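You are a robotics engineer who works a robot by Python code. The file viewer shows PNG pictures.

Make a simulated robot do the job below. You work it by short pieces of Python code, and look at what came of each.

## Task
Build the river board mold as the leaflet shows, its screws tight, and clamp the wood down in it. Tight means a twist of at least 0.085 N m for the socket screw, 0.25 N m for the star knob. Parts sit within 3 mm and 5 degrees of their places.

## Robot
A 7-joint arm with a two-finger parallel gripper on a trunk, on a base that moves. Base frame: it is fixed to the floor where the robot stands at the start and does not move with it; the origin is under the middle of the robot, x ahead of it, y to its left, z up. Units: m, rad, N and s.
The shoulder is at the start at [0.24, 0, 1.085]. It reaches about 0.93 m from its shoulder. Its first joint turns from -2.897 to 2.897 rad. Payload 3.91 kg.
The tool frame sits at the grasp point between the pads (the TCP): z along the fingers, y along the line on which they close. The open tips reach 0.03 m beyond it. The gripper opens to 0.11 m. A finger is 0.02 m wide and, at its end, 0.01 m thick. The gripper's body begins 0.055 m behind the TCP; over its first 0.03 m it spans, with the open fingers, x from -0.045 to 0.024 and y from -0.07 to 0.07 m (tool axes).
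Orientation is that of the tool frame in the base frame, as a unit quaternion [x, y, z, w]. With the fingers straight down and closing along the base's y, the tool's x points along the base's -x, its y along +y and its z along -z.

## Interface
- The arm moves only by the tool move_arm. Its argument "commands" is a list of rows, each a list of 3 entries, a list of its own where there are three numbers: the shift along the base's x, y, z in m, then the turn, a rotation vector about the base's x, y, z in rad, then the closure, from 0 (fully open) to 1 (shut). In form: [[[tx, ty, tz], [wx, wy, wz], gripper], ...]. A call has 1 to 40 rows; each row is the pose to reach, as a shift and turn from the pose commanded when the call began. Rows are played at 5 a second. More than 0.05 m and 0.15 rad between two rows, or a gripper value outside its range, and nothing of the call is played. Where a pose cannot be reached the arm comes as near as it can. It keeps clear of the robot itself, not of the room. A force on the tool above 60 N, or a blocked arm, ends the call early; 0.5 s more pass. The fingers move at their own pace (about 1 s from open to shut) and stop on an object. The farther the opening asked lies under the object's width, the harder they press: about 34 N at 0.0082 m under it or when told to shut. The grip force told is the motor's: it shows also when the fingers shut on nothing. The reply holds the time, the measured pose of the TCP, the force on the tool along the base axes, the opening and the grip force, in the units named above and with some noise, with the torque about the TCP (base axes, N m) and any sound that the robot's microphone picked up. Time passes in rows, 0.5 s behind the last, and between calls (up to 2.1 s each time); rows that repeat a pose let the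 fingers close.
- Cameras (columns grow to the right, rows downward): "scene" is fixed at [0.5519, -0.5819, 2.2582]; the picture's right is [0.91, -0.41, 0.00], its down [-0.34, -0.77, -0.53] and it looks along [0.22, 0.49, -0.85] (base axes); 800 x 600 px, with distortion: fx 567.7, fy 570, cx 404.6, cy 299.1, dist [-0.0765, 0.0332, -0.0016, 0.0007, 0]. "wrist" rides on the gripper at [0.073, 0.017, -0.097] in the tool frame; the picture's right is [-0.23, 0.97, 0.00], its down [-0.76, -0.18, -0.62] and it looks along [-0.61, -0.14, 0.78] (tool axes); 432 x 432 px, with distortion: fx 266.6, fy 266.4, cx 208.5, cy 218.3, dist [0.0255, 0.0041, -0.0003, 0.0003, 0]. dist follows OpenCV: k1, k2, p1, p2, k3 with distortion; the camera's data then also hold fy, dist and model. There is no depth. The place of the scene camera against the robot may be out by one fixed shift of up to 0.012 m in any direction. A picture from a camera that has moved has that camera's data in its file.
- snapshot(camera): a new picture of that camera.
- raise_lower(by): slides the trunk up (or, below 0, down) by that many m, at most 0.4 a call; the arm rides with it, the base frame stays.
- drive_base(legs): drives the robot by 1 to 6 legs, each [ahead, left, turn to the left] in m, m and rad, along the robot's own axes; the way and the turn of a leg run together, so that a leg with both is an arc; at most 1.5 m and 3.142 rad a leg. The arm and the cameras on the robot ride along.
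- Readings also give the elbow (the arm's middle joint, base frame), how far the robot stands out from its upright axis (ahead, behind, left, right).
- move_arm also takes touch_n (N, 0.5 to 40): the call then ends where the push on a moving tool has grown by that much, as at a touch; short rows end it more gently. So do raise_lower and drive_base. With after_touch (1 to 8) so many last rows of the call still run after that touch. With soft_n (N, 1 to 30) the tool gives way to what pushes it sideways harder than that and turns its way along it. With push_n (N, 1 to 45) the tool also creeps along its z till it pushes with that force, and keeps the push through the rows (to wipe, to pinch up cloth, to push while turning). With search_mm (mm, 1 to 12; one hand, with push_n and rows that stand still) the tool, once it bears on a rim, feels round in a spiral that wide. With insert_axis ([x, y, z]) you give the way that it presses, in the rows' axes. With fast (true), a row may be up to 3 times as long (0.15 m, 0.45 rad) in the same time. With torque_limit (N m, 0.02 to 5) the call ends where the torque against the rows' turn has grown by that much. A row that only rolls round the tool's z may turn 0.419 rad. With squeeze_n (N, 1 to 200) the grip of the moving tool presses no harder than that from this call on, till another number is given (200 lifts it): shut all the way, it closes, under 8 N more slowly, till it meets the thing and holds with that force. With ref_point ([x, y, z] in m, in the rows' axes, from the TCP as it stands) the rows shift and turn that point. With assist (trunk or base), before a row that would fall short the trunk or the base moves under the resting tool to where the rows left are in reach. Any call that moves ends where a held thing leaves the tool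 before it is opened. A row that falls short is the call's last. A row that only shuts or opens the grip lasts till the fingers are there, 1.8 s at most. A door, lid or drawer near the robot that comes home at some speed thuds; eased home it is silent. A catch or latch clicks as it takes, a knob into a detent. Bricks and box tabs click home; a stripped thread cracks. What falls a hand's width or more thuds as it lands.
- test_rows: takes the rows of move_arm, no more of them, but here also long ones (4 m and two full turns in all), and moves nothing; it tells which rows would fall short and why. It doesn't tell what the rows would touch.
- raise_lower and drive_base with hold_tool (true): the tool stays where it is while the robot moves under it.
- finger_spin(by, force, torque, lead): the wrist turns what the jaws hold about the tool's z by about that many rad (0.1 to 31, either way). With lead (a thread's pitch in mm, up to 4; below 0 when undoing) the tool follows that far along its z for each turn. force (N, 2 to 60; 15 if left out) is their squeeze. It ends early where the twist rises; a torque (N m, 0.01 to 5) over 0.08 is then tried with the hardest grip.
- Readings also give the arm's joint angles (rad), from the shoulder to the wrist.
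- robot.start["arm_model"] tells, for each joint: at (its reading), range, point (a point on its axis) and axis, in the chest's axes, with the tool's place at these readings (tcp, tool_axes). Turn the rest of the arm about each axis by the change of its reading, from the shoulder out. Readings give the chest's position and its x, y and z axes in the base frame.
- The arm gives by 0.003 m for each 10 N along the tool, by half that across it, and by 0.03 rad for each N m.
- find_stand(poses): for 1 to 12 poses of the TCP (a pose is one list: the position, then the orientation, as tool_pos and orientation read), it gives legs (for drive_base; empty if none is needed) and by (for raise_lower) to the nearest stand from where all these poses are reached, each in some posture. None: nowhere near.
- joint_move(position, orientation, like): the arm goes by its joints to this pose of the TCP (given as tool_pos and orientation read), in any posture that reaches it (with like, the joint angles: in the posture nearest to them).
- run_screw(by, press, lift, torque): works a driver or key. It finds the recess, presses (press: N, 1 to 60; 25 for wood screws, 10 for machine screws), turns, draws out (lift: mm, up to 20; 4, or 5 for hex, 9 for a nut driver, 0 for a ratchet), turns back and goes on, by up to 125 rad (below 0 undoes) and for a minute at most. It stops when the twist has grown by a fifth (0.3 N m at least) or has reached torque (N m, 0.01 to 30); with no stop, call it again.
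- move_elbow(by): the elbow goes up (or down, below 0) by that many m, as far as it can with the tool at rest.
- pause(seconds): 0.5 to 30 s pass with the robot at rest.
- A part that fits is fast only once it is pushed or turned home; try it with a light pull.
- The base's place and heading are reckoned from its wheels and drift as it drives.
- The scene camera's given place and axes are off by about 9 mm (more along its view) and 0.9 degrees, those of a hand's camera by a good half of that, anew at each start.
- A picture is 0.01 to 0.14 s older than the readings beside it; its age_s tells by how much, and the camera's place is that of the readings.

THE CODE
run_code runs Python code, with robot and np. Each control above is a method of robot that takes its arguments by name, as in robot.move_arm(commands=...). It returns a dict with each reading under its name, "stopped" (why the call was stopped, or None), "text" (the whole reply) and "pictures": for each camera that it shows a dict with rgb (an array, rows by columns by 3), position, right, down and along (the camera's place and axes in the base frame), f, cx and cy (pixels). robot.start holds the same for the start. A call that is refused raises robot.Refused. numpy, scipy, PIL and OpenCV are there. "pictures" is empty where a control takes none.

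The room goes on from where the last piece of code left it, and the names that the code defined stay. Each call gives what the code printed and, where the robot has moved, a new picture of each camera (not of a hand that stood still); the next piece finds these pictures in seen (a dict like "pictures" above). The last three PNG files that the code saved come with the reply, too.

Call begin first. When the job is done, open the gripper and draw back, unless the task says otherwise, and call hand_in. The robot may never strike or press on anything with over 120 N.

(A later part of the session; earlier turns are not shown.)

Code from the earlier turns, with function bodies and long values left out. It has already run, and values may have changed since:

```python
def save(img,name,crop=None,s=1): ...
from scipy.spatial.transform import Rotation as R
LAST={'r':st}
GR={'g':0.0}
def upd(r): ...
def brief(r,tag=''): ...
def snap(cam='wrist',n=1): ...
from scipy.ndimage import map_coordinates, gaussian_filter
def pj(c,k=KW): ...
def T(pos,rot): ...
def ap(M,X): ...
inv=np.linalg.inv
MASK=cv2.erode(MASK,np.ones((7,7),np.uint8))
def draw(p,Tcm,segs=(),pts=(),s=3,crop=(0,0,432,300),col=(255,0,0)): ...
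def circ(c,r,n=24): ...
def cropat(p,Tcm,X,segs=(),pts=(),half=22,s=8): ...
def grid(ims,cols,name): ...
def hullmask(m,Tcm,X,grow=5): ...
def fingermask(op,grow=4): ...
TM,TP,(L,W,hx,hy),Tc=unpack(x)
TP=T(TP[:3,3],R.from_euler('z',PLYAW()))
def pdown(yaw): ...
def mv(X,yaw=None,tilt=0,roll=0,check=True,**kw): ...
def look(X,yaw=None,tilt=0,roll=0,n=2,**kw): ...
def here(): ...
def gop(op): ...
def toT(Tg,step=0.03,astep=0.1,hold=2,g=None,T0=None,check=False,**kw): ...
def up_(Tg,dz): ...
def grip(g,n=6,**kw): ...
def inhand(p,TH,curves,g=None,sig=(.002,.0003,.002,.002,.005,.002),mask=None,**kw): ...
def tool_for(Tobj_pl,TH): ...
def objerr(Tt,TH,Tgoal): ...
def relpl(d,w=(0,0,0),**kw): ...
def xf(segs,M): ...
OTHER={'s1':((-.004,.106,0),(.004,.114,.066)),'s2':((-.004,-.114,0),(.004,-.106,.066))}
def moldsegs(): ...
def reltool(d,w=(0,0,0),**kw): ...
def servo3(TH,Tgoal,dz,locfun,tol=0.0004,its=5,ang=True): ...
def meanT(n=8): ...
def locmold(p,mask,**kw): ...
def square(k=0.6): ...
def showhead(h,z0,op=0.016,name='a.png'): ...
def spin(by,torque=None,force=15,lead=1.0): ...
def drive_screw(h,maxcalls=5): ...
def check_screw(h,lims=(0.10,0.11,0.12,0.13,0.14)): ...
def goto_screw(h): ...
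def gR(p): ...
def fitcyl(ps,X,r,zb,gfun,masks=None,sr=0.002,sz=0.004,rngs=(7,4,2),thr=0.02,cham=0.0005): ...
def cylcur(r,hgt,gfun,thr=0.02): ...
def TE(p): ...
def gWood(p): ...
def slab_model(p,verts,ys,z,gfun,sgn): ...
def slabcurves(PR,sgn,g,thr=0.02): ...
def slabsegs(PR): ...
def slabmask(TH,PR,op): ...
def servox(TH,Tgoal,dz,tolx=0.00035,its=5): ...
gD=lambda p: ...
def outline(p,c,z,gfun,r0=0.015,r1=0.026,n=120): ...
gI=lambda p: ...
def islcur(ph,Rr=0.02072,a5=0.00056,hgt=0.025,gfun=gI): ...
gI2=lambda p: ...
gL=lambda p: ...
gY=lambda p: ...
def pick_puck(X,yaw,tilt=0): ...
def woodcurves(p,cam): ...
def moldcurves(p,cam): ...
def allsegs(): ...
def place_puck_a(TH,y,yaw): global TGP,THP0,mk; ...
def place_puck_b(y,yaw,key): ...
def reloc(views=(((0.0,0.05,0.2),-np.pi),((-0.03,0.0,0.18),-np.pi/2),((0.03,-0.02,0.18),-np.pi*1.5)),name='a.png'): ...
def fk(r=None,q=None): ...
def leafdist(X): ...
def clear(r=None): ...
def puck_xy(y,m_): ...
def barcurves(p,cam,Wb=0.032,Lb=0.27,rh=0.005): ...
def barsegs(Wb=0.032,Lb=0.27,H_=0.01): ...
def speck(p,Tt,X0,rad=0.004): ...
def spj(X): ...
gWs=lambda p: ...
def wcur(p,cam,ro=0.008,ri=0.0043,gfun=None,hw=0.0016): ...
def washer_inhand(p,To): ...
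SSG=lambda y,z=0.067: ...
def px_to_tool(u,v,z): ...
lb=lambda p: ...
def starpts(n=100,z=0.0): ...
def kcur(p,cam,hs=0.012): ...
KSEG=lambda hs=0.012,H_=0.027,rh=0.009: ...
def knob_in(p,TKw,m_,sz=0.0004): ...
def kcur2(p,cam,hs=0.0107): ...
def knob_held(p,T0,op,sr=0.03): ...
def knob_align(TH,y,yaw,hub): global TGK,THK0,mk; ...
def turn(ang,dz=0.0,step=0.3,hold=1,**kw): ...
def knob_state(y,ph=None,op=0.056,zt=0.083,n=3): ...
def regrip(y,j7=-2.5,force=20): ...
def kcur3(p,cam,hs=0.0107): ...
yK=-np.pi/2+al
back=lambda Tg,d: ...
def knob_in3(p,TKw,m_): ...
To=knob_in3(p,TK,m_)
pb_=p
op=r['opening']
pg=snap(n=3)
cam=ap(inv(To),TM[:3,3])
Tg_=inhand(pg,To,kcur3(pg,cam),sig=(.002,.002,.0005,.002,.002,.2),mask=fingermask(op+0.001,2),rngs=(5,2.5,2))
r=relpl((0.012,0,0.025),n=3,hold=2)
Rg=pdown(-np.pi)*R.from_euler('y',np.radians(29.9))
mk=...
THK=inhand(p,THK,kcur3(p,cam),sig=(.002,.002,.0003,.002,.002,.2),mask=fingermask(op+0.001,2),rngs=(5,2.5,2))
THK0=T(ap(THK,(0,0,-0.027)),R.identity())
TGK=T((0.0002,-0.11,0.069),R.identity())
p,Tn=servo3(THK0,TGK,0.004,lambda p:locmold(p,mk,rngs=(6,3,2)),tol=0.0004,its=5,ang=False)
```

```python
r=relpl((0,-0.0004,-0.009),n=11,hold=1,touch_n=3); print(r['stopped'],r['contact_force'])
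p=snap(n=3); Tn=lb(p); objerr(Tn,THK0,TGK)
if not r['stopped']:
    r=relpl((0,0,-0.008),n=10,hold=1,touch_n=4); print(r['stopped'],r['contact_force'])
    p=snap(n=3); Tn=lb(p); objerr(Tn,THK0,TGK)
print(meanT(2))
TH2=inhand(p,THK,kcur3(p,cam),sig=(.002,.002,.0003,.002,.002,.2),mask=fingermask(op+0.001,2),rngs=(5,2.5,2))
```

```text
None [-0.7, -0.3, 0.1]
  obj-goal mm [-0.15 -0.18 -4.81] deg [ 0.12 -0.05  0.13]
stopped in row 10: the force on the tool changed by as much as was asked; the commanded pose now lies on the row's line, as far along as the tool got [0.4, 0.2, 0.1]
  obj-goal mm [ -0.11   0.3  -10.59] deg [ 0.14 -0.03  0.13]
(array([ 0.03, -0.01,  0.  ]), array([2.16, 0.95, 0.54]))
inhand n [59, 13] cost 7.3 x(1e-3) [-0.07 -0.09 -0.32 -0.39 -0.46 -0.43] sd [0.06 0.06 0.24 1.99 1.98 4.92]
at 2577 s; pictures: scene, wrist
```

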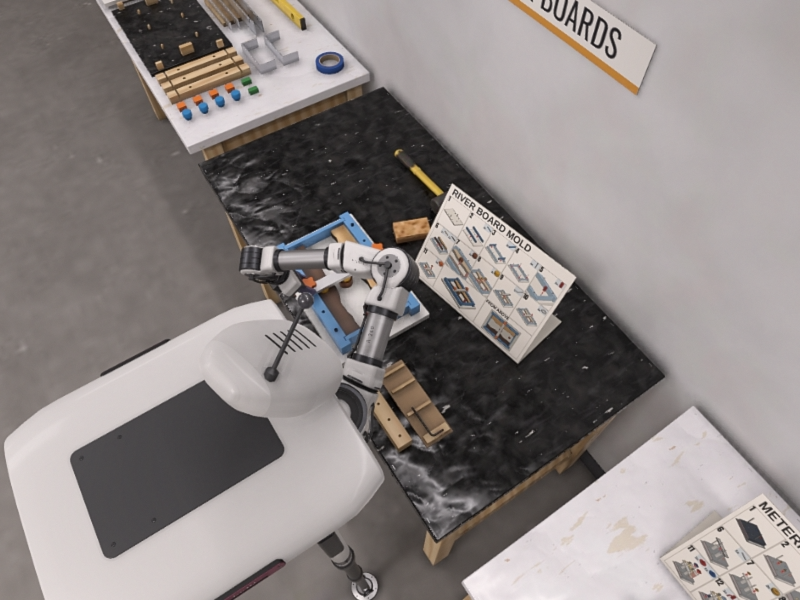

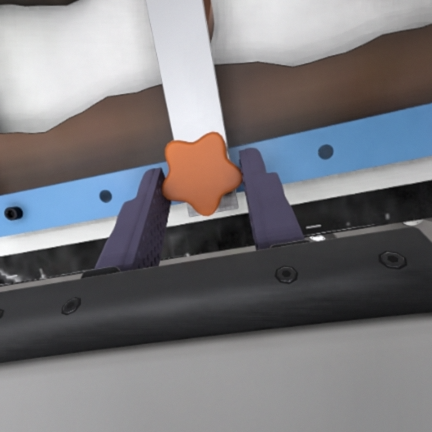

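```python
grip(gop(0.056),n=6)
r=reltool((0,0,-0.03),n=4,hold=0,touch_n=5); print(r['stopped'])
relpl((0,0,0.02),hold=0)
mv((0.0,-0.11,0.15),-np.pi/2)
mv((0.0,-0.11,0.15),0.6); print(LAST['r']['joint angles'])
r=mv((0.0,-0.11,0.125),0.6,hold=2,touch_n=4); square(0.7)
p,Tn,To,M=knob_state(-0.11,zt=0.0855)
o=To[:3,3]; reltool((o[0],o[1],0),hold=1)
r=reltool((0,0,o[2]-0.0187),n=5,hold=2,touch_n=4); print(r['stopped'])
p,To,M=regrip(-0.11,j7=-2.4)
save(cropat(p,inv(TM)@To,(0,0,0),KSEG(0.011),half=70,s=5),'a.png'); print(LAST['r']['joint angles'])
```

```text
t 2578.9 pos [0.6595, 0.2906, 0.9754] q [0.965, 0.054, 0.256, -0.013] F [0.1, -0.3, -0.7] T [-0.02, 0.02, -0.02] open 0.0557 gf 0.0 stopped None
    ['mean force: [0.74, 0.27, 0.15]', "joints allow a turn about the tool's z of: [0.524, -5.411]", 'stops so far: 2, the hardest at 73 N']
None
[-0.307, 1.763, -1.353, 1.817, -1.328, 1.726, -1.571]
knob top [   0.15 -109.29   85.13] lobe 54.2 | in tool [-0.14 -1.21 39.96] lobe in tool 33.8 tilt [0.13 0.15]
None
 t 2595.3 pos [0.675, 0.2914, 0.9818] q [-0.345, 0.939, -0.002, 0.001] F [0.4, -0.4, -0.3] T [0.02, 0.07, 0.01] open 0.0557 gf 0.0 stopped None
    ['mean force: [0.18, 0.02, -0.15]', "joints allow a turn about the tool's z of: [4.712, -1.396]", 'stops so far: 2, the hardest at 73 N']
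turned -0.852 F [-0.2, -0.3, 0.0] T [-0.02, 0.0, -0.01] z 0.1026 open 0.0557 None []
knob top [  -0.09 -109.45   85.08] lobe 54.6 | in tool [-0.35  0.78 19.37] lobe in tool 10.3 tilt [ 0.24 -0.01]
knob top [  -0.1  -109.31   85.11] lobe 54.8 | in tool [ 0.42 -0.53 17.92] lobe in tool 71.7 tilt [0.26 0.04]
 t 2600.4 pos [0.674, 0.2932, 0.9819] q [-0.635, 0.773, -0.002, 0.001] F [0.5, 0.5, 0.2] T [0.05, -0.02, 0.0] open 0.041 gf 18.6 stopped None
    ['mean force: [0.26, -0.18, 0.02]', "joints allow a turn about the tool's z of: [5.236, -0.698]", 'stops so far: 2, the hardest at 73 N']
[-0.309, 1.679, -1.414, 1.85, -1.421, 1.696, -2.215]
at 2600 s; pictures: scene, wrist, a.png
```

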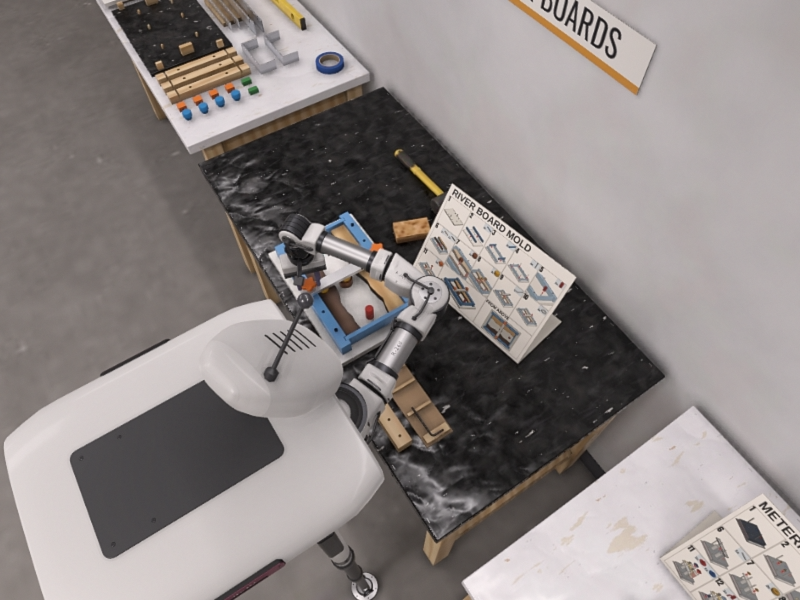

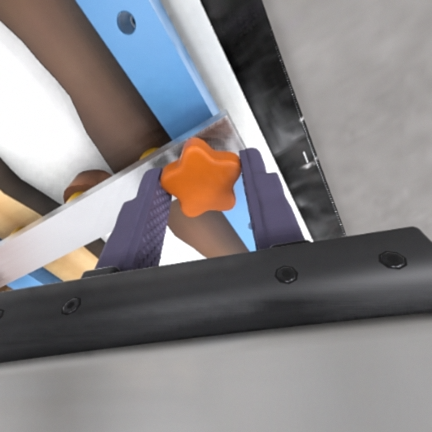

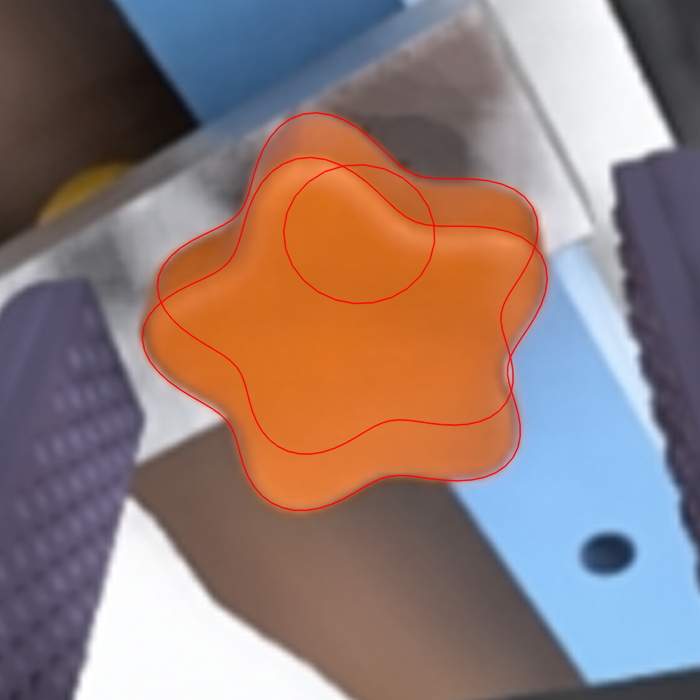

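```python
r=turn(np.radians(288),push_n=3,torque_limit=0.1); print(meanT(2))
assert not r['stopped']
p,To,M=regrip(-0.11,j7=-2.3)
r=turn(np.radians(288),dz=0.001,torque_limit=0.08); print(meanT(2))
z0=here()[2]
r=relpl((0,0,0.003),n=4,hold=1,touch_n=4); print('pull',r['stopped'],r['contact_force'],here()[2]-z0)
grip(gop(0.056),n=5)
turn(-np.radians(288),step=0.4)
p,Tn,To,M=knob_state(-0.11)
```

```text
turned 4.875 F [-2.0, -1.8, 3.3] T [-0.06, 0.15, 0.05] z 0.1008 open 0.041 None []
(array([-0.115,  0.175,  0.07 ]), array([-2.53, -0.3 ,  2.37]))
 t 2606.9 pos [0.6737, 0.2922, 0.9796] q [0.968, -0.253, 0.002, 0.003] F [-0.6, -0.5, 0.5] T [-0.01, 0.0, -0.05] open 0.0558 gf 0.0 stopped None
    ['mean force: [-0.75, -0.1, 0.75]', "joints allow a turn about the tool's z of: [0.349, -5.76]", 'stops so far: 2, the hardest at 73 N']
turned -4.805 F [0.2, 0.5, -0.3] T [-0.03, 0.02, 0.01] z 0.1 open 0.0558 None []
knob top [   0.01 -109.16   83.98] lobe 55.0 | in tool [ 0.41  0.26 16.11] lobe in tool 67.6 tilt [-0.19 -0.11]
knob top [  -0.1  -109.35   84.21] lobe 55.0 | in tool [-0.7 -0.1 18.9] lobe in tool 71.9 tilt [-0.09 -0.21]
 t 2614.6 pos [0.6752, 0.293, 0.9827] q [-0.638, 0.77, 0.0, -0.001] F [-0.5, 0.2, 0.5] T [0.01, -0.03, -0.03] open 0.041 gf 19.3 stopped None
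    ['mean force: [-0.23, -0.01, -0.05]', "joints allow a turn about the tool's z of: [5.411, -0.698]", 'stops so far: 2, the hardest at 73 N']
turned 4.957 F [-1.0, -1.9, -0.3] T [0.02, -0.01, 0.04] z 0.1011 open 0.041 None []
(array([0.05, 0.01, 0.07]), array([-0.48, -2.84, -0.23]))
pull stopped in row 5: the force on the tool changed by as much as was asked; the commanded pose now lies on the row's line, as far along as the tool got [0.6, -0.1, -0.5] 0.0
 t 2623.4 pos [0.6739, 0.2919, 0.9805] q [0.968, -0.25, -0.002, 0.001] F [0.5, 0.5, -0.4] T [-0.01, 0.02, 0.0] open 0.0558 gf 0.1 stopped None
    ['mean force: [-0.07, 0.1, -0.14]', "joints allow a turn about the tool's z of: [0.349, -5.76]", 'stops so far: 2, the hardest at 73 N']
turned -4.964 F [0.5, 0.2, 0.6] T [0.01, 0.01, 0.03] z 0.1012 open 0.0558 None []
knob top [  -0.08 -109.39   83.07] lobe 55.0 | in tool [-0.95 -0.62 18.71] lobe in tool 72.0 tilt [ 0.16 -0.27]
at 2627 s; pictures: scene, wrist
```

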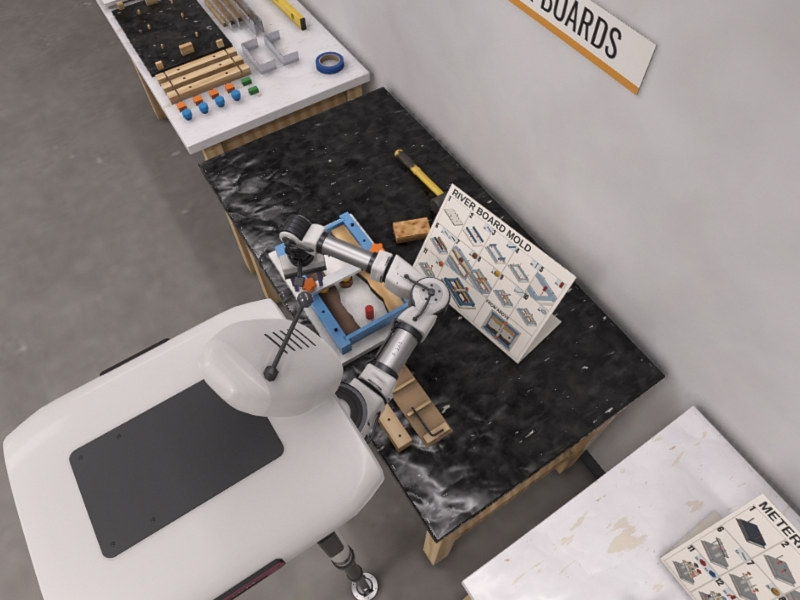

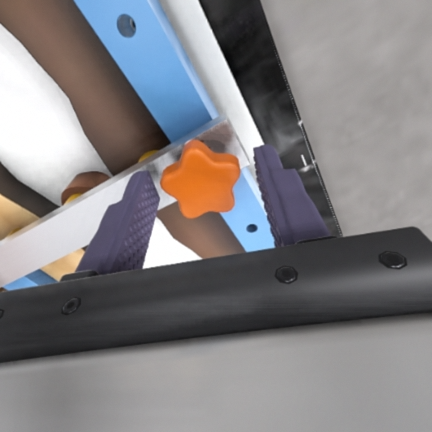

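```python
OTHER['kn0']=((-.023,-.133,0.054),(.023,-.087,.085))
def knob_height(y,yaws):
    zs=[]
    for yw in yaws:
        mv((0.0,y,0.125),yw,hold=3)
        p=snap(n=3); m_=fingermask(0.056,3); Tn=locmold(p,m_,rngs=(6,3,2),verbose=False); p['Tt']=TP@Tn; p['useTt']=True
        p,Tn,To,M=knob_state(y); zs.append(M[:3,3])
    print('mean',(np.mean(zs,0)*1000).round(2)); return np.mean(zs,0)
relpl((0,0,0.024),hold=0)
hn=knob_height(-0.11,[1.1,1.1-np.pi/2,1.1-np.pi,1.1-1.5*np.pi])
mv((0,-0.11,0.15),1.1-1.5*np.pi); mv((0,0.11,0.15),1.1-1.5*np.pi)
hf=knob_height(0.11,[1.1-1.5*np.pi,1.1-np.pi,1.1-np.pi/2,1.1])
```

```text
knob top [   0.21 -109.13   82.13] lobe 54.7 | in tool [-0.38 -0.68 43.11] lobe in tool 62.3 tilt [ 0.22 -0.14]
knob top [   0.49 -109.29   82.85] lobe 54.6 | in tool [-1.23 -0.45 42.12] lobe in tool 44.5 tilt [0.31 0.35]
knob top [   0.56 -110.13   83.31] lobe 54.3 | in tool [-1.41 -0.27 40.76] lobe in tool 26.5 tilt [-0.21  0.03]
knob top [   0.06 -110.31   82.69] lobe 54.7 | in tool [-0.61  0.13 43.04] lobe in tool 8.5 tilt [ 0.23 -0.06]
mean [   0.33 -109.72   82.74]
knob top [ -0.05 109.57  82.96] lobe 38.7 | in tool [-0.01  0.39 42.57] lobe in tool 24.5 tilt [-0.16 -0.14]
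knob top [  0.62 109.48  83.05] lobe 38.4 | in tool [-1.37  1.25 43.27] lobe in tool 42.4 tilt [-0.03 -0.18]
knob top [  0.63 110.25  83.3 ] lobe 38.7 | in tool [-1.62 -0.38 42.02] lobe in tool 60.2 tilt [ 0.19 -0.31]
knob top [  0.09 110.23  82.9 ] lobe 38.7 | in tool [ 0.33 -0.42 43.26] lobe in tool 6.4 tilt [-0.26 -0.05]
mean [  0.32 109.88  83.05]
at 2655 s; pictures: scene, wrist
```

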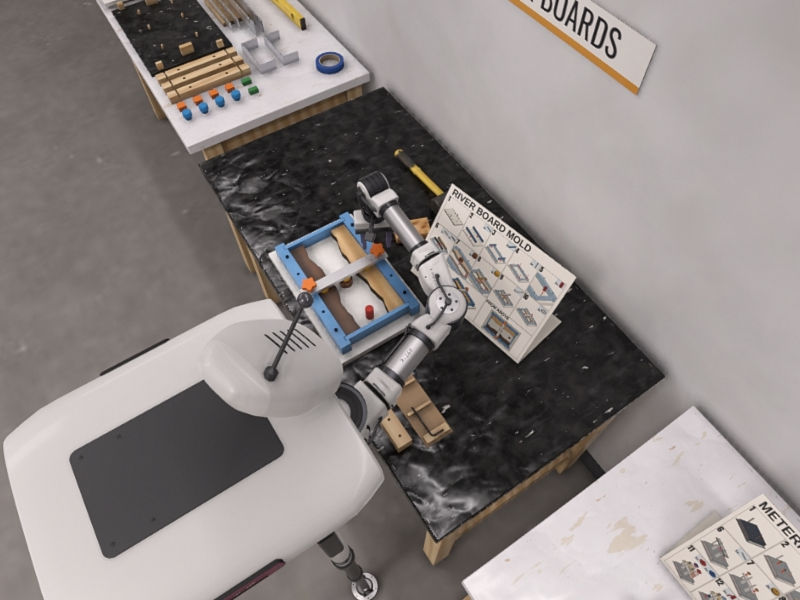

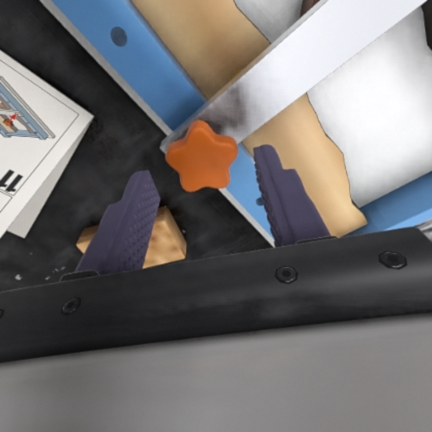

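```python
KZ={0.11:0.083,-0.11:0.0828}; KT={0.11:0.0,-0.11:0.0}
def goto_knob(y,yaw=0.0,force=20):
    h=here()
    if h[2]<0.125: relpl((0,0,0.128-h[2]),hold=0,touch_n=6)
    mv((0.0003,y,0.128),yaw,hold=2); square(0.6)
    p,Tn,To,M=knob_state(y,zt=KZ[y],n=2)
    a=np.arctan2(To[1,0],To[0,0]); da=(a+np.radians(18))%np.radians(36)-np.radians(18); o=To[:3,3]
    reltool((o[0],o[1],0),(0,0,da),n=2,hold=1)
    r=reltool((0,0,o[2]-0.0187),n=5,hold=2,touch_n=4)
    if r['stopped']: raise RuntimeError(r['stopped'])
    for i in range(2):
        p,Tn,To,M=knob_state(y,zt=KZ[y],n=2); o=To[:3,3]
        if np.abs(o[:2]).max()<0.0007: break
        reltool((0.8*o[0],0.8*o[1],0),hold=2)
    GR['g']=1.0; r=upd(robot.move_arm(commands=[[[0,0,0],[0,0,0],1.0]]*7,squeeze_n=force)); print('gripped',r['opening'],r['gripper_force'],r['mean force'])
def let_go():
    GR['g']=gop(0.056); upd(robot.move_arm(commands=[[[0,0,0],[0,0,0],GR['g']]]*5))
def step_knob(y,deg,lim,force=20,step=0.12):
    goto_knob(y,force=force); j0=LAST['r']['joint angles'][6]
    r=turn(np.radians(deg),dz=0.00125*deg/360,step=step,torque_limit=lim)
    d=np.degrees(r['joint angles'][6]-j0); KT[y]+=d; KZ[y]-=0.00125*d/360
    print('== knob',y,'total',round(KT[y]),'rest',meanT(1)); let_go(); return r
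for y in (0.11,-0.11,0.11,-0.11):
    r=step_knob(y,72,0.09)
    if r['stopped']: break
```

```text
knob top [  0.64 110.26  83.4 ] lobe 38.8 | in tool [-0.46 -1.34 45.2 ] lobe in tool 15.3 tilt [-0.05  0.16]
knob top [  0.71 110.27  83.32] lobe 39.1 | in tool [-0.4  -0.6  18.88] lobe in tool 71.6 tilt [0.04 0.23]
gripped 0.041 19.1 [-0.97, -2.09, -0.16]
turned 1.255 F [-2.0, -2.7, 1.1] T [-0.19, 0.15, 0.01] z 0.1004 open 0.041 None []
== knob 0.11 total 72 rest (array([-0.19,  0.15,  0.02]), array([-1.96, -3.14,  0.76]))
knob top [   0.44 -109.35   83.4 ] lobe 54.7 | in tool [-0.67 -0.47 45.18] lobe in tool 71.5 tilt [0.1  0.03]
knob top [   0.49 -109.25   83.28] lobe 54.9 | in tool [ 0.18  0.17 18.86] lobe in tool 71.9 tilt [0.15 0.02]
gripped 0.0408 19.0 [-0.1, 0.02, 0.11]
turned 1.241 F [0.8, -0.2, -0.2] T [0.02, 0.01, 0.03] z 0.1016 open 0.0408 None []
== knob -0.11 total 71 rest (array([ 0.04,  0.  , -0.02]), array([-0.62, -0.33,  0.03]))
knob top [  0.38 110.38  83.01] lobe 38.6 | in tool [ 0.99 -0.38 45.88] lobe in tool 15.1 tilt [ 0.04 -0.02]
knob top [  0.68 110.29  83.1 ] lobe 38.8 | in tool [ 0.32  0.12 18.12] lobe in tool 71.9 tilt [ 0.05 -0.1 ]
gripped 0.0411 19.7 [0.0, 0.24, -0.01]
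turned 1.255 F [-3.3, -3.9, -0.4] T [0.02, 0.03, 0.0] z 0.0989 open 0.0411 None []
== knob 0.11 total 144 rest (array([-0.02, -0.02,  0.01]), array([-2.75, -3.05,  0.26]))
knob top [   0.38 -109.36   83.03] lobe 54.9 | in tool [ 0.91 -1.15 46.45] lobe in tool 70.8 tilt [ 0.28 -0.09]
knob top [   0.48 -109.23   83.04] lobe 55.1 | in tool [-0.43 -0.43 18.8 ] lobe in tool 71.9 tilt [ 0.24 -0.07]
gripped 0.0407 18.6 [0.05, -0.18, -0.02]
turned 1.237 F [1.8, -4.6, 0.8] T [-0.11, 0.2, 0.01] z 0.1009 open 0.0407 None []
== knob -0.11 total 142 rest (array([-0.12,  0.23,  0.03]), array([ 0.95, -3.71,  0.64]))
at 2719 s; pictures: scene, wrist
```

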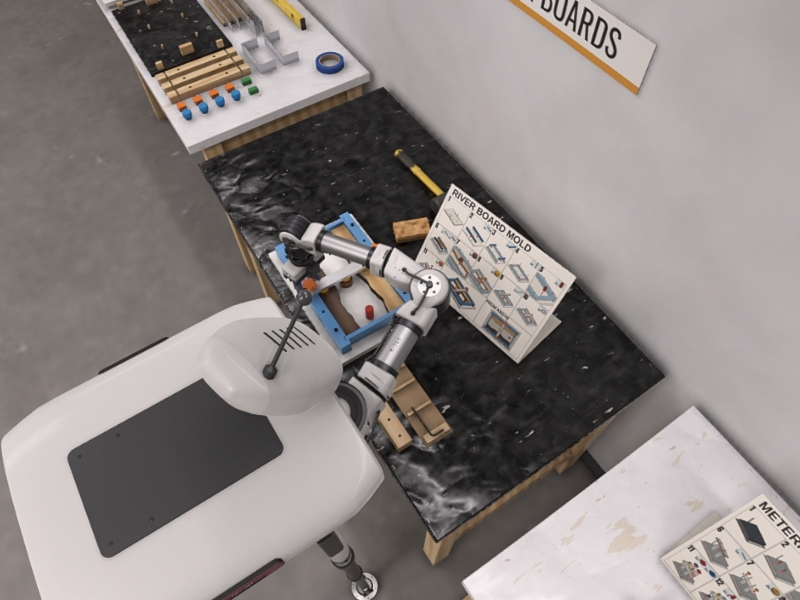

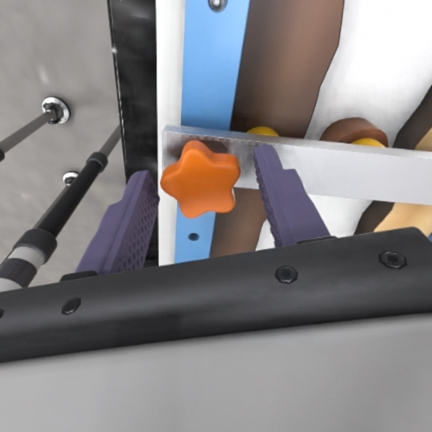

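```python
for y in (0.11,-0.11,0.11,-0.11,0.11,-0.11):
    r=step_knob(y,72,0.09)
    if r['stopped']: break
print(KT,KZ)
```

```text
knob top [  0.52 110.28  82.8 ] lobe 38.8 | in tool [-0.2  -0.7  46.07] lobe in tool 14.9 tilt [-0.33  0.1 ]
knob top [  0.64 110.34  82.7 ] lobe 39.1 | in tool [ 0.38 -0.12 18.52] lobe in tool 71.8 tilt [-0.25  0.13]
gripped 0.0409 19.1 [-1.14, -1.72, -0.17]
turned 1.25 F [-4.1, -3.1, 0.2] T [0.0, -0.04, 0.06] z 0.1002 open 0.0409 None []
== knob 0.11 total 215 rest (array([ 0.03, -0.03,  0.05]), array([-3.83, -2.9 ,  0.08]))
knob top [   0.45 -109.35   82.81] lobe 55.2 | in tool [-0.41 -0.36 45.44] lobe in tool 70.8 tilt [-0.14 -0.19]
knob top [   0.46 -109.22   82.7 ] lobe 55.1 | in tool [-0.43  0.09 19.23] lobe in tool 72.0 tilt [-0.1  -0.21]
gripped 0.0408 19.3 [-0.09, 0.06, -0.15]
turned 1.246 F [-1.4, 1.0, 0.4] T [0.03, 0.01, 0.03] z 0.1004 open 0.0408 None []
== knob -0.11 total 213 rest (array([ 0.02, -0.01,  0.03]), array([-0.19,  0.15, -0.09]))
knob top [  0.57 110.32  82.49] lobe 38.8 | in tool [ 1.32 -1.4  46.49] lobe in tool 15.0 tilt [-0.26  0.22]
knob top [  0.6  110.34  82.41] lobe 39.1 | in tool [-0.65  0.25 18.91] lobe in tool 71.9 tilt [-0.14  0.24]
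gripped 0.0408 18.9 [-0.14, 0.21, -0.02]
turned 1.258 F [-0.9, 0.1, -0.6] T [-0.01, -0.01, 0.04] z 0.0998 open 0.0408 None []
== knob 0.11 total 288 rest (array([ 0.01,  0.01, -0.01]), array([-0.25,  0.02, -0.1 ]))
knob top [   0.48 -109.41   82.59] lobe 55.1 | in tool [ 0.52 -1.48 46.26] lobe in tool 71.0 tilt [0.01 0.06]
knob top [   0.5  -109.24   82.58] lobe 55.2 | in tool [-0.58  0.29 18.52] lobe in tool 71.7 tilt [0.03 0.05]
gripped 0.0408 18.3 [0.43, 1.57, 0.26]
turned 1.238 F [-0.4, 1.2, -0.6] T [0.0, -0.02, 0.05] z 0.0997 open 0.0408 None []
== knob -0.11 total 284 rest (array([0.02, 0.02, 0.02]), array([0.01, 0.02, 0.17]))
knob top [  0.55 110.25  82.31] lobe 38.6 | in tool [-0.03  0.67 44.52] lobe in tool 15.7 tilt [-0.24 -0.02]
knob top [  0.63 110.32  82.23] lobe 38.9 | in tool [-0.47 -0.51 18.36] lobe in tool 71.7 tilt [0.3  0.01]
gripped 0.0408 19.2 [-0.02, -0.21, -0.02]
turned 1.249 F [-1.3, -0.7, 1.3] T [0.01, 0.0, -0.07] z 0.0991 open 0.0408 None []
== knob 0.11 total 359 rest (array([ 0.02,  0.04, -0.04]), array([-0.46, -0.6 , -0.02]))
knob top [   0.46 -109.38   82.34] lobe 55.4 | in tool [-1.34 -0.82 45.86] lobe in tool 70.5 tilt [-0.09 -0.23]
knob top [   0.47 -109.22   82.25] lobe 55.4 | in tool [-0.14 -0.18 17.85] lobe in tool 71.7 tilt [-0.26 -0.09]
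gripped 0.0411 18.8 [0.06, -0.24, 0.0]
turned 1.241 F [-1.1, -2.0, -0.1] T [0.05, -0.01, 0.03] z 0.1002 open 0.0411 None []
== knob -0.11 total 355 rest (array([ 0.05, -0.04,  0.06]), array([-1.28, -3.21, -0.22]))
{0.11: np.float64(359.0726502084869), -0.11: np.float64(355.4057203196497)} {0.11: np.float64(0.08175321996455387), -0.11: np.float64(0.08156595236000122)}
at 2814 s; pictures: scene, wrist
```

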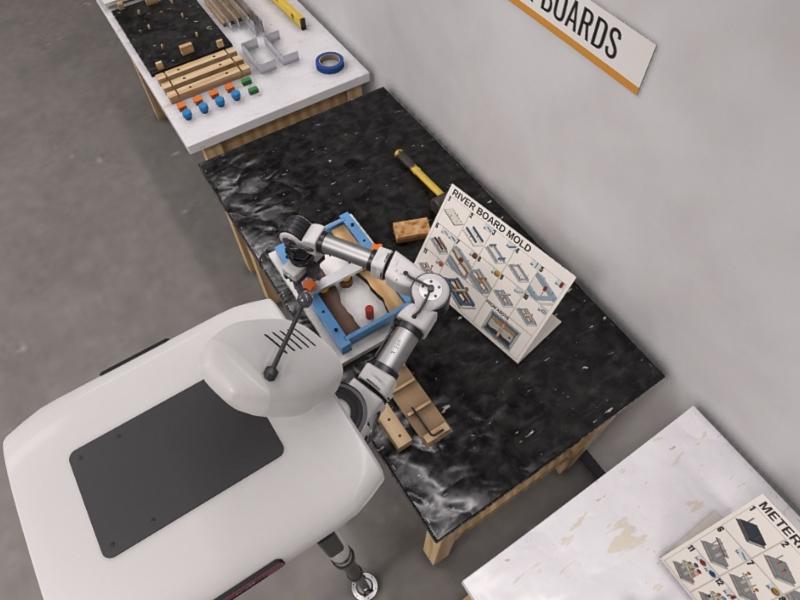

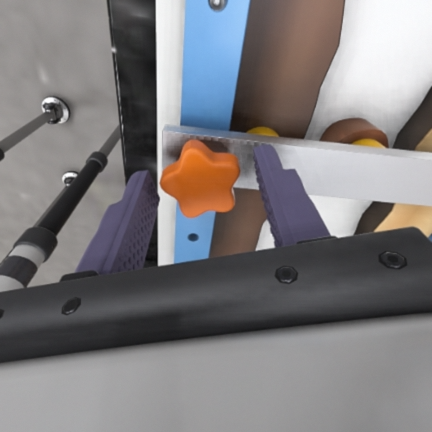

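```python
for y in (0.11,-0.11,0.11,-0.11,0.11,-0.11):
    r=step_knob(y,72,0.09)
    if r['stopped']: break
print(KT,KZ)
```

```text
knob top [  0.47 110.3   81.95] lobe 38.8 | in tool [ 0.19 -0.28 46.41] lobe in tool 15.1 tilt [ 0.12 -0.31]
knob top [  0.6  110.33  81.92] lobe 39.1 | in tool [-0.15 -0.93 18.46] lobe in tool 71.6 tilt [0.13 0.33]
knob top [  0.66 110.3   81.9 ] lobe 39.0 | in tool [-0.36  0.1  18.48] lobe in tool 71.8 tilt [0.08 0.32]
gripped 0.0406 18.9 [-0.02, 0.17, -0.17]
turned 1.254 F [-0.3, -0.3, 0.1] T [0.05, 0.01, 0.05] z 0.0997 open 0.0406 None []
== knob 0.11 total 431 rest (array([-0.03,  0.  , -0.02]), array([-1.02, -0.16,  0.07]))
knob top [   0.47 -109.38   82.08] lobe 55.7 | in tool [-1.34 -0.71 44.94] lobe in tool 70.5 tilt [-0.2  -0.27]
knob top [   0.51 -109.22   82.02] lobe 55.7 | in tool [-0.62  0.91 19.05] lobe in tool 71.7 tilt [-0.17 -0.31]
knob top [   0.51 -109.25   82.  ] lobe 55.8 | in tool [ 0.15  0.02 19.05] lobe in tool 71.6 tilt [-0.19 -0.25]
gripped 0.0408 18.5 [-0.03, -0.02, 0.15]
turned 1.239 F [-1.5, -2.9, -0.6] T [0.05, -0.05, 0.03] z 0.1008 open 0.0408 None []
== knob -0.11 total 426 rest (array([-0.01, -0.03,  0.05]), array([-1.29, -2.81, -0.35]))
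knob top [  0.55 110.28  81.75] lobe 38.9 | in tool [ 0.33 -0.7  46.93] lobe in tool 15.2 tilt [-0.17  0.02]
knob top [  0.61 110.32  81.75] lobe 39.1 | in tool [-0.4  -0.7  19.21] lobe in tool 71.9 tilt [ 0.13 -0.12]
gripped 0.0408 18.9 [1.39, -1.1, 0.24]
turned 1.253 F [-1.2, -2.6, -0.6] T [-0.15, 0.16, 0.02] z 0.1001 open 0.0408 None []
== knob 0.11 total 503 rest (array([-0.16,  0.19,  0.04]), array([-0.7 , -2.27,  0.14]))
knob top [   0.5  -109.42   81.97] lobe 55.9 | in tool [-1.15 -1.25 46.81] lobe in tool 69.9 tilt [ 0.12 -0.18]
knob top [   0.53 -109.26   81.78] lobe 56.0 | in tool [ 0.13  0.05 19.34] lobe in tool 71.8 tilt [ 0.14 -0.15]
gripped 0.0406 19.3 [-0.07, 0.15, -0.05]
turned 1.236 F [-0.2, -0.3, -0.4] T [0.01, -0.02, 0.05] z 0.1007 open 0.0406 None []
== knob -0.11 total 497 rest (array([-0.01,  0.01, -0.05]), array([-0.77, -0.07,  0.14]))
knob top [  0.38 110.37  81.54] lobe 38.8 | in tool [-1.39 -2.11 47.7 ] lobe in tool 15.0 tilt [-0.27 -0.04]
knob top [  0.65 110.3   81.49] lobe 39.1 | in tool [-0.03  0.26 19.35] lobe in tool 71.9 tilt [-0.25  0.03]
gripped 0.0408 19.2 [-0.03, 0.0, 0.11]
turned 1.256 F [-1.2, -0.2, 0.2] T [0.04, -0.02, 0.07] z 0.1001 open 0.0408 None []
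== knob 0.11 total 575 rest (array([ 0.  , -0.01,  0.  ]), array([-0.29,  0.29,  0.04]))
knob top [   0.41 -109.36   81.48] lobe 56.0 | in tool [ 0.47 -1.69 47.62] lobe in tool 69.9 tilt [-0.06 -0.33]
knob top [   0.51 -109.24   81.55] lobe 56.2 | in tool [-0.75  0.05 19.22] lobe in tool 71.5 tilt [-0.09 -0.39]
knob top [   0.51 -109.22   81.53] lobe 56.2 | in tool [-0.66  0.1  19.17] lobe in tool 71.5 tilt [-0.11 -0.39]
gripped 0.0406 18.6 [-1.26, 1.14, 0.07]
turned 1.241 F [-0.1, -0.7, -0.1] T [0.16, -0.14, 0.05] z 0.0998 open 0.0406 None []
== knob -0.11 total 568 rest (array([ 0.03, -0.01,  0.05]), array([-0.13,  0.12,  0.06]))
{0.11: np.float64(574.6766685162156), -0.11: np.float64(568.3168369902636)} {0.11: np.float64(0.08100459490098537), -0.11: np.float64(0.08082667764933937)}
at 2909 s; pictures: scene, wrist
```

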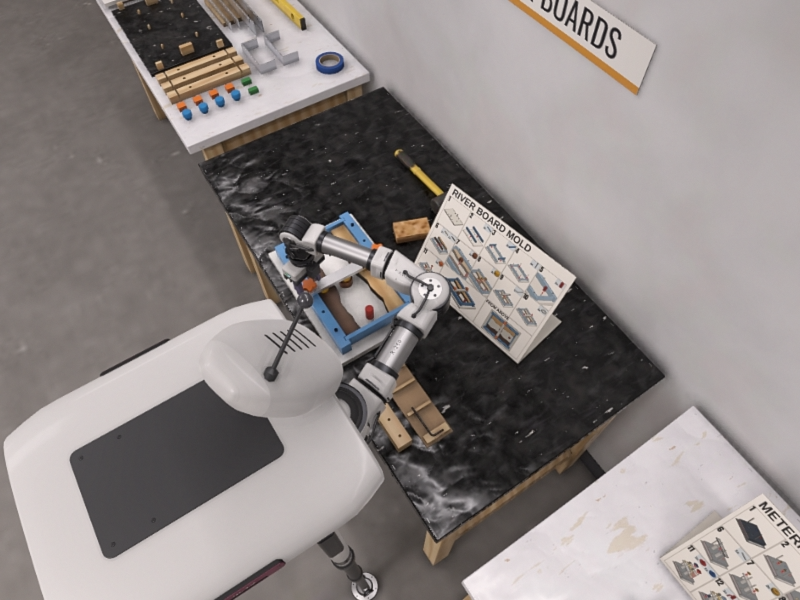

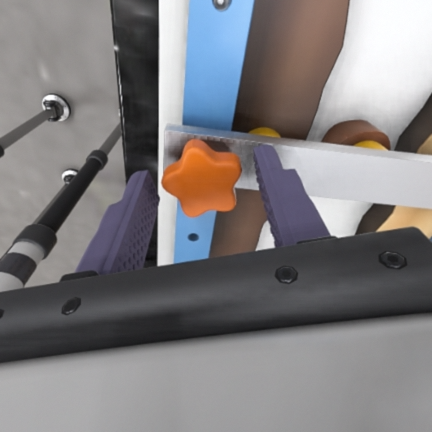

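```python
for y in (0.11,-0.11,0.11,-0.11):
    r=step_knob(y,72,0.09)
    if r['stopped']: break
print(KT,KZ)
```

```text
knob top [  0.55 110.28  81.32] lobe 38.8 | in tool [-1.96 -0.01 45.94] lobe in tool 14.8 tilt [-0.14 -0.3 ]
knob top [  0.65 110.26  81.37] lobe 39.2 | in tool [ 0.78 -0.44 18.53] lobe in tool 71.6 tilt [-0.17 -0.24]
knob top [  0.64 110.28  81.29] lobe 39.2 | in tool [-0.58  0.17 18.66] lobe in tool 71.7 tilt [-0.19 -0.25]
gripped 0.041 18.4 [-0.02, 0.09, 0.04]
turned 1.252 F [1.7, 0.7, -0.7] T [0.16, -0.11, 0.02] z 0.1007 open 0.041 None []
== knob 0.11 total 646 rest (array([ 0.01, -0.04, -0.01]), array([0.86, 2.07, 0.33]))
knob top [   0.43 -109.35   81.33] lobe 56.3 | in tool [-0.43  0.68 48.74] lobe in tool 70.0 tilt [-0.31 -0.38]
knob top [   0.52 -109.23   81.35] lobe 56.6 | in tool [-0.13 -0.61 17.83] lobe in tool 71.6 tilt [-0.28 -0.39]
gripped 0.0408 18.8 [-0.01, -0.27, 0.08]
turned 1.248 F [-2.2, -3.4, 0.4] T [0.01, -0.04, -0.01] z 0.0976 open 0.0408 None []
== knob -0.11 total 640 rest (array([ 0.02, -0.02,  0.1 ]), array([-1.81, -3.44,  0.16]))
knob top [  0.5  110.26  80.99] lobe 39.1 | in tool [-1.22 -1.37 47.67] lobe in tool 14.8 tilt [ 0.24 -0.07]
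knob top [  0.59 110.31  80.99] lobe 39.5 | in tool [ 0.13 -0.73 18.65] lobe in tool 71.4 tilt [-0.09  0.13]
knob top [  0.63 110.32  80.95] lobe 39.4 | in tool [-0.28  0.31 18.7 ] lobe in tool 71.5 tilt [-0.12  0.1 ]
gripped 0.0411 18.8 [0.27, 0.19, 0.07]
turned 1.252 F [-2.4, -4.3, -0.4] T [0.01, -0.05, 0.05] z 0.0983 open 0.0411 None []
== knob 0.11 total 718 rest (array([ 0.04, -0.01,  0.05]), array([-2.21, -3.69,  0.23]))
knob top [   0.47 -109.36   81.1 ] lobe 56.3 | in tool [-0.68  0.52 48.47] lobe in tool 69.6 tilt [ 0.02 -0.23]
knob top [   0.45 -109.26   81.  ] lobe 56.4 | in tool [-0.31 -0.53 18.04] lobe in tool 0.2 tilt [ 0.07 -0.21]
gripped 0.0408 19.1 [0.21, -0.18, -0.12]
turned 1.252 F [-1.7, -2.9, 0.9] T [0.01, 0.0, 0.04] z 0.0979 open 0.0408 None []
== knob -0.11 total 712 rest (array([-0.02,  0.  ,  0.04]), array([-1.5 , -3.51, -0.01]))
{0.11: np.float64(718.1453004169737), -0.11: np.float64(711.5562857729693)} {0.11: np.float64(0.08050643992910773), -0.11: np.float64(0.0803293184521772)}
at 2973 s; pictures: scene, wrist
```

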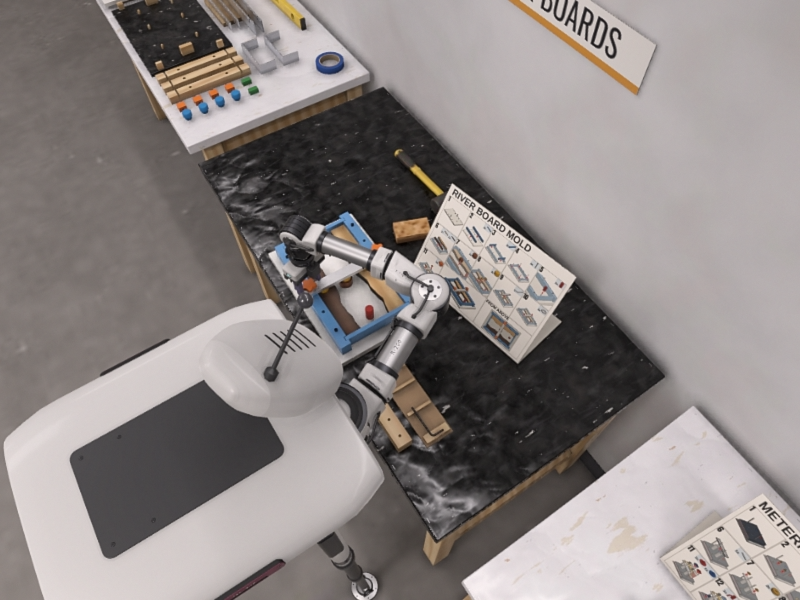

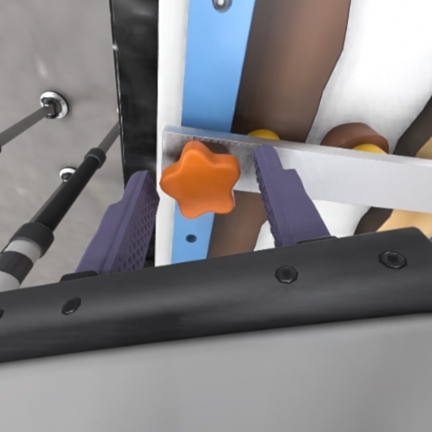

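```python
relpl((0,0,0.04),hold=0,touch_n=6); grip(0.0,n=5)
mv((0.0,-0.14,0.15),0.0); mv((0.0,-0.145,0.135),0.0,tilt=-48)
s1=look((0.0,-0.14,0.09),0.0,tilt=-48,n=5,touch_n=4,step=0.012); print(fk().round(3))
Tc=inv(TE(s1)@TM)@TP
save(cropat(s1,Tc,(0,-0.11,0.06),[],half=60,s=9)[::-1,::-1],'a.png')
```

```text
t 2977.2 pos [0.6757, 0.2927, 1.0187] q [0.522, 0.853, -0.002, 0.0] F [0.0, 0.4, -0.4] T [0.03, -0.03, 0.01] open 0.1094 gf 0.1 stopped None
    ['mean force: [0.15, 0.02, -0.06]', "joints allow a turn about the tool's z of: [2.793, -3.142]", 'stops so far: 2, the hardest at 73 N']
[[ 0.455 -0.261  0.314]
 [ 0.455 -0.261  0.214]
 [ 0.39  -0.185  0.255]
 [ 0.211 -0.027  0.343]
 [ 0.122 -0.102  0.311]
 [-0.001 -0.295  0.225]
 [-0.001 -0.243  0.178]
 [-0.001 -0.143  0.088]]
at 2985 s; pictures: scene, wrist, a.png
```

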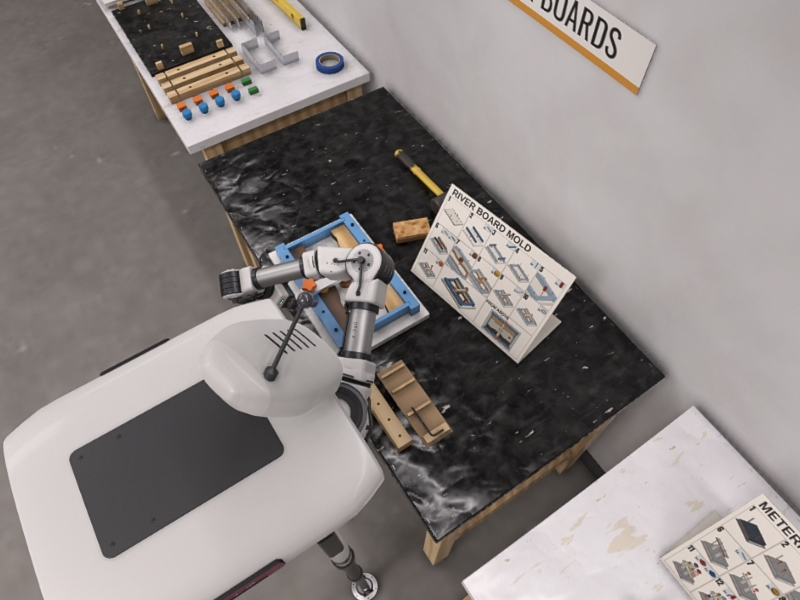

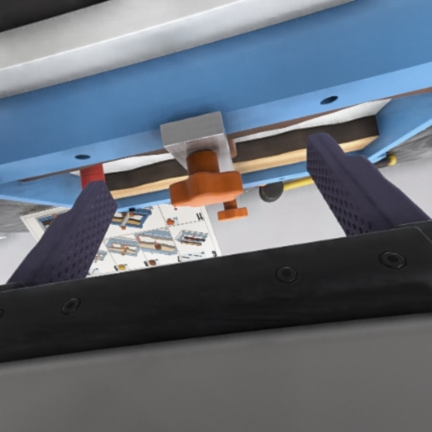

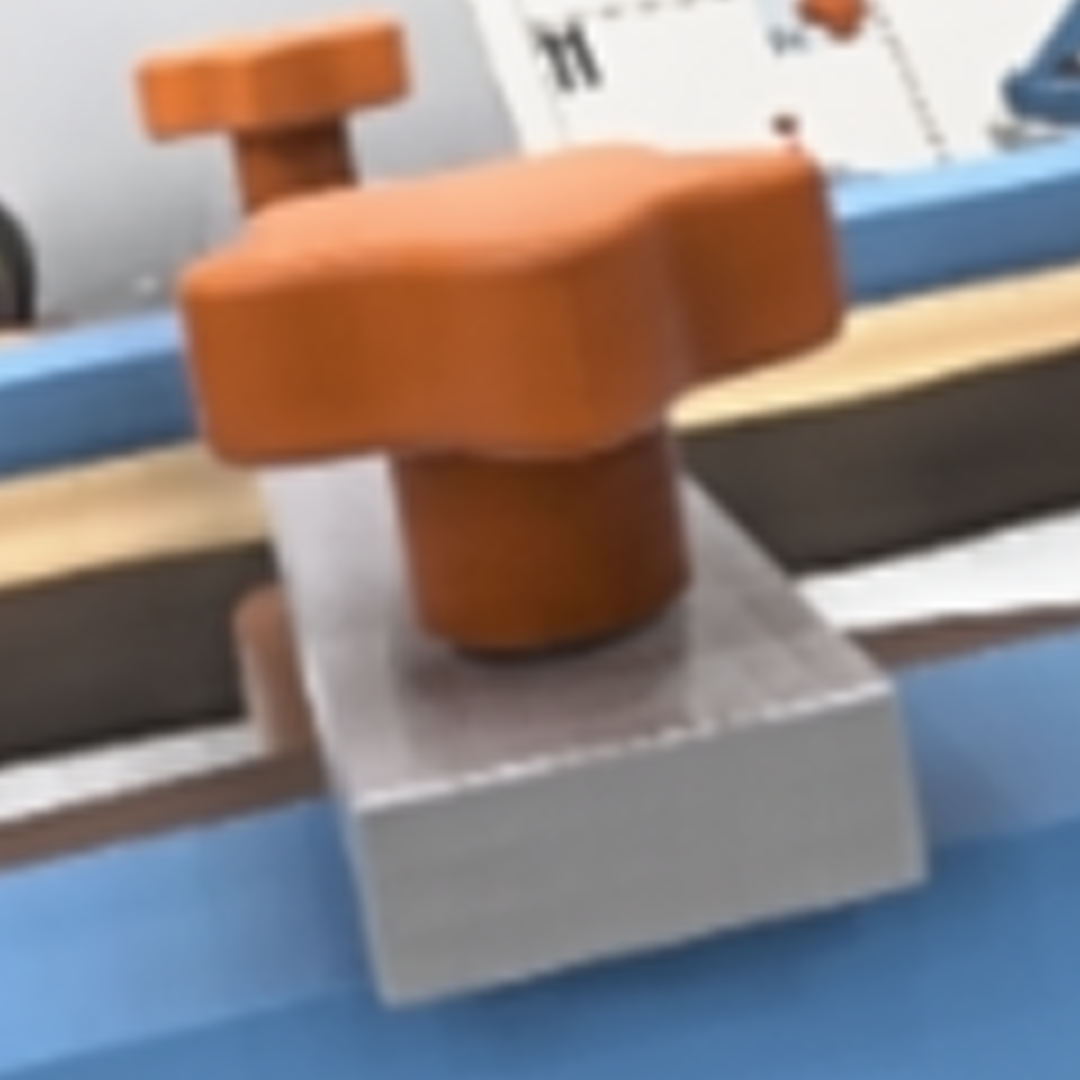

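```python
Tn=locmold(s1,MASK,rngs=(5,3,2)); Tc=inv(TP@Tn@TM)@TP
MBF=T((0.0003,0.0008,0.053),R.from_euler('z',np.radians(-0.37)))
bs=xf([[(-.016,-.135,z),(.016,-.135,z)] for z in(0,-0.012)]+[[(s*.016,-.135,0),(s*.016,0,0)] for s in(-1,1)],MBF)
a=np.radians(np.linspace(180,360,20)); arc=lambda r_,z:np.c_[0.0003+r_*np.cos(a),-0.11+r_*np.sin(a),0*a+z]
ph=np.radians(56.5); ks_=xf(KSEG(0.011)[:2],T((0.0003,-0.11,0.0807),R.from_euler('z',ph)))
grid([cropat(s1,Tc,(0,-0.115,0.06),sg,half=45,s=9)[::-1,::-1] for sg in([],bs+[arc(0.008,0.053),arc(0.009,0.0546)]+ks_+moldsegs())],2,'a.png')
g=s1['rgb'].astype(float)
for z in np.arange(0.050,0.059,0.0005):
    uv=pj(ap(Tc,arc(0.0085,z)[8:12])); print(round(z*1000,1),[int(map_coordinates(g[...,k],[uv[:,1],uv[:,0]],order=3).mean()) for k in range(3)])
```

```text
locate n [11, 0, 0, 18, 2, 0, 2, 36, 0, 0, 0, 0, 14, 14, 15, 14, 28, 2] cost 34.9 x(1e-3) [ 0.44  0.72 -0.1   0.11 -0.38 -0.13] sd [0.05 0.11 0.12 0.65 0.53 0.48]
50.0 [129, 113, 110]
50.5 [120, 104, 101]
51.0 [113, 98, 95]
51.5 [110, 95, 91]
52.0 [104, 90, 86]
52.5 [96, 82, 79]
53.0 [89, 75, 71]
53.5 [84, 70, 67]
54.0 [74, 62, 60]
54.5 [56, 45, 41]
55.0 [51, 34, 27]
55.5 [66, 39, 25]
56.0 [80, 42, 21]
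56.5 [85, 42, 15]
57.0 [88, 42, 13]
57.5 [90, 43, 13]
58.0 [92, 44, 14]
58.5 [94, 45, 15]
at 2985 s; pictures: a.png
```

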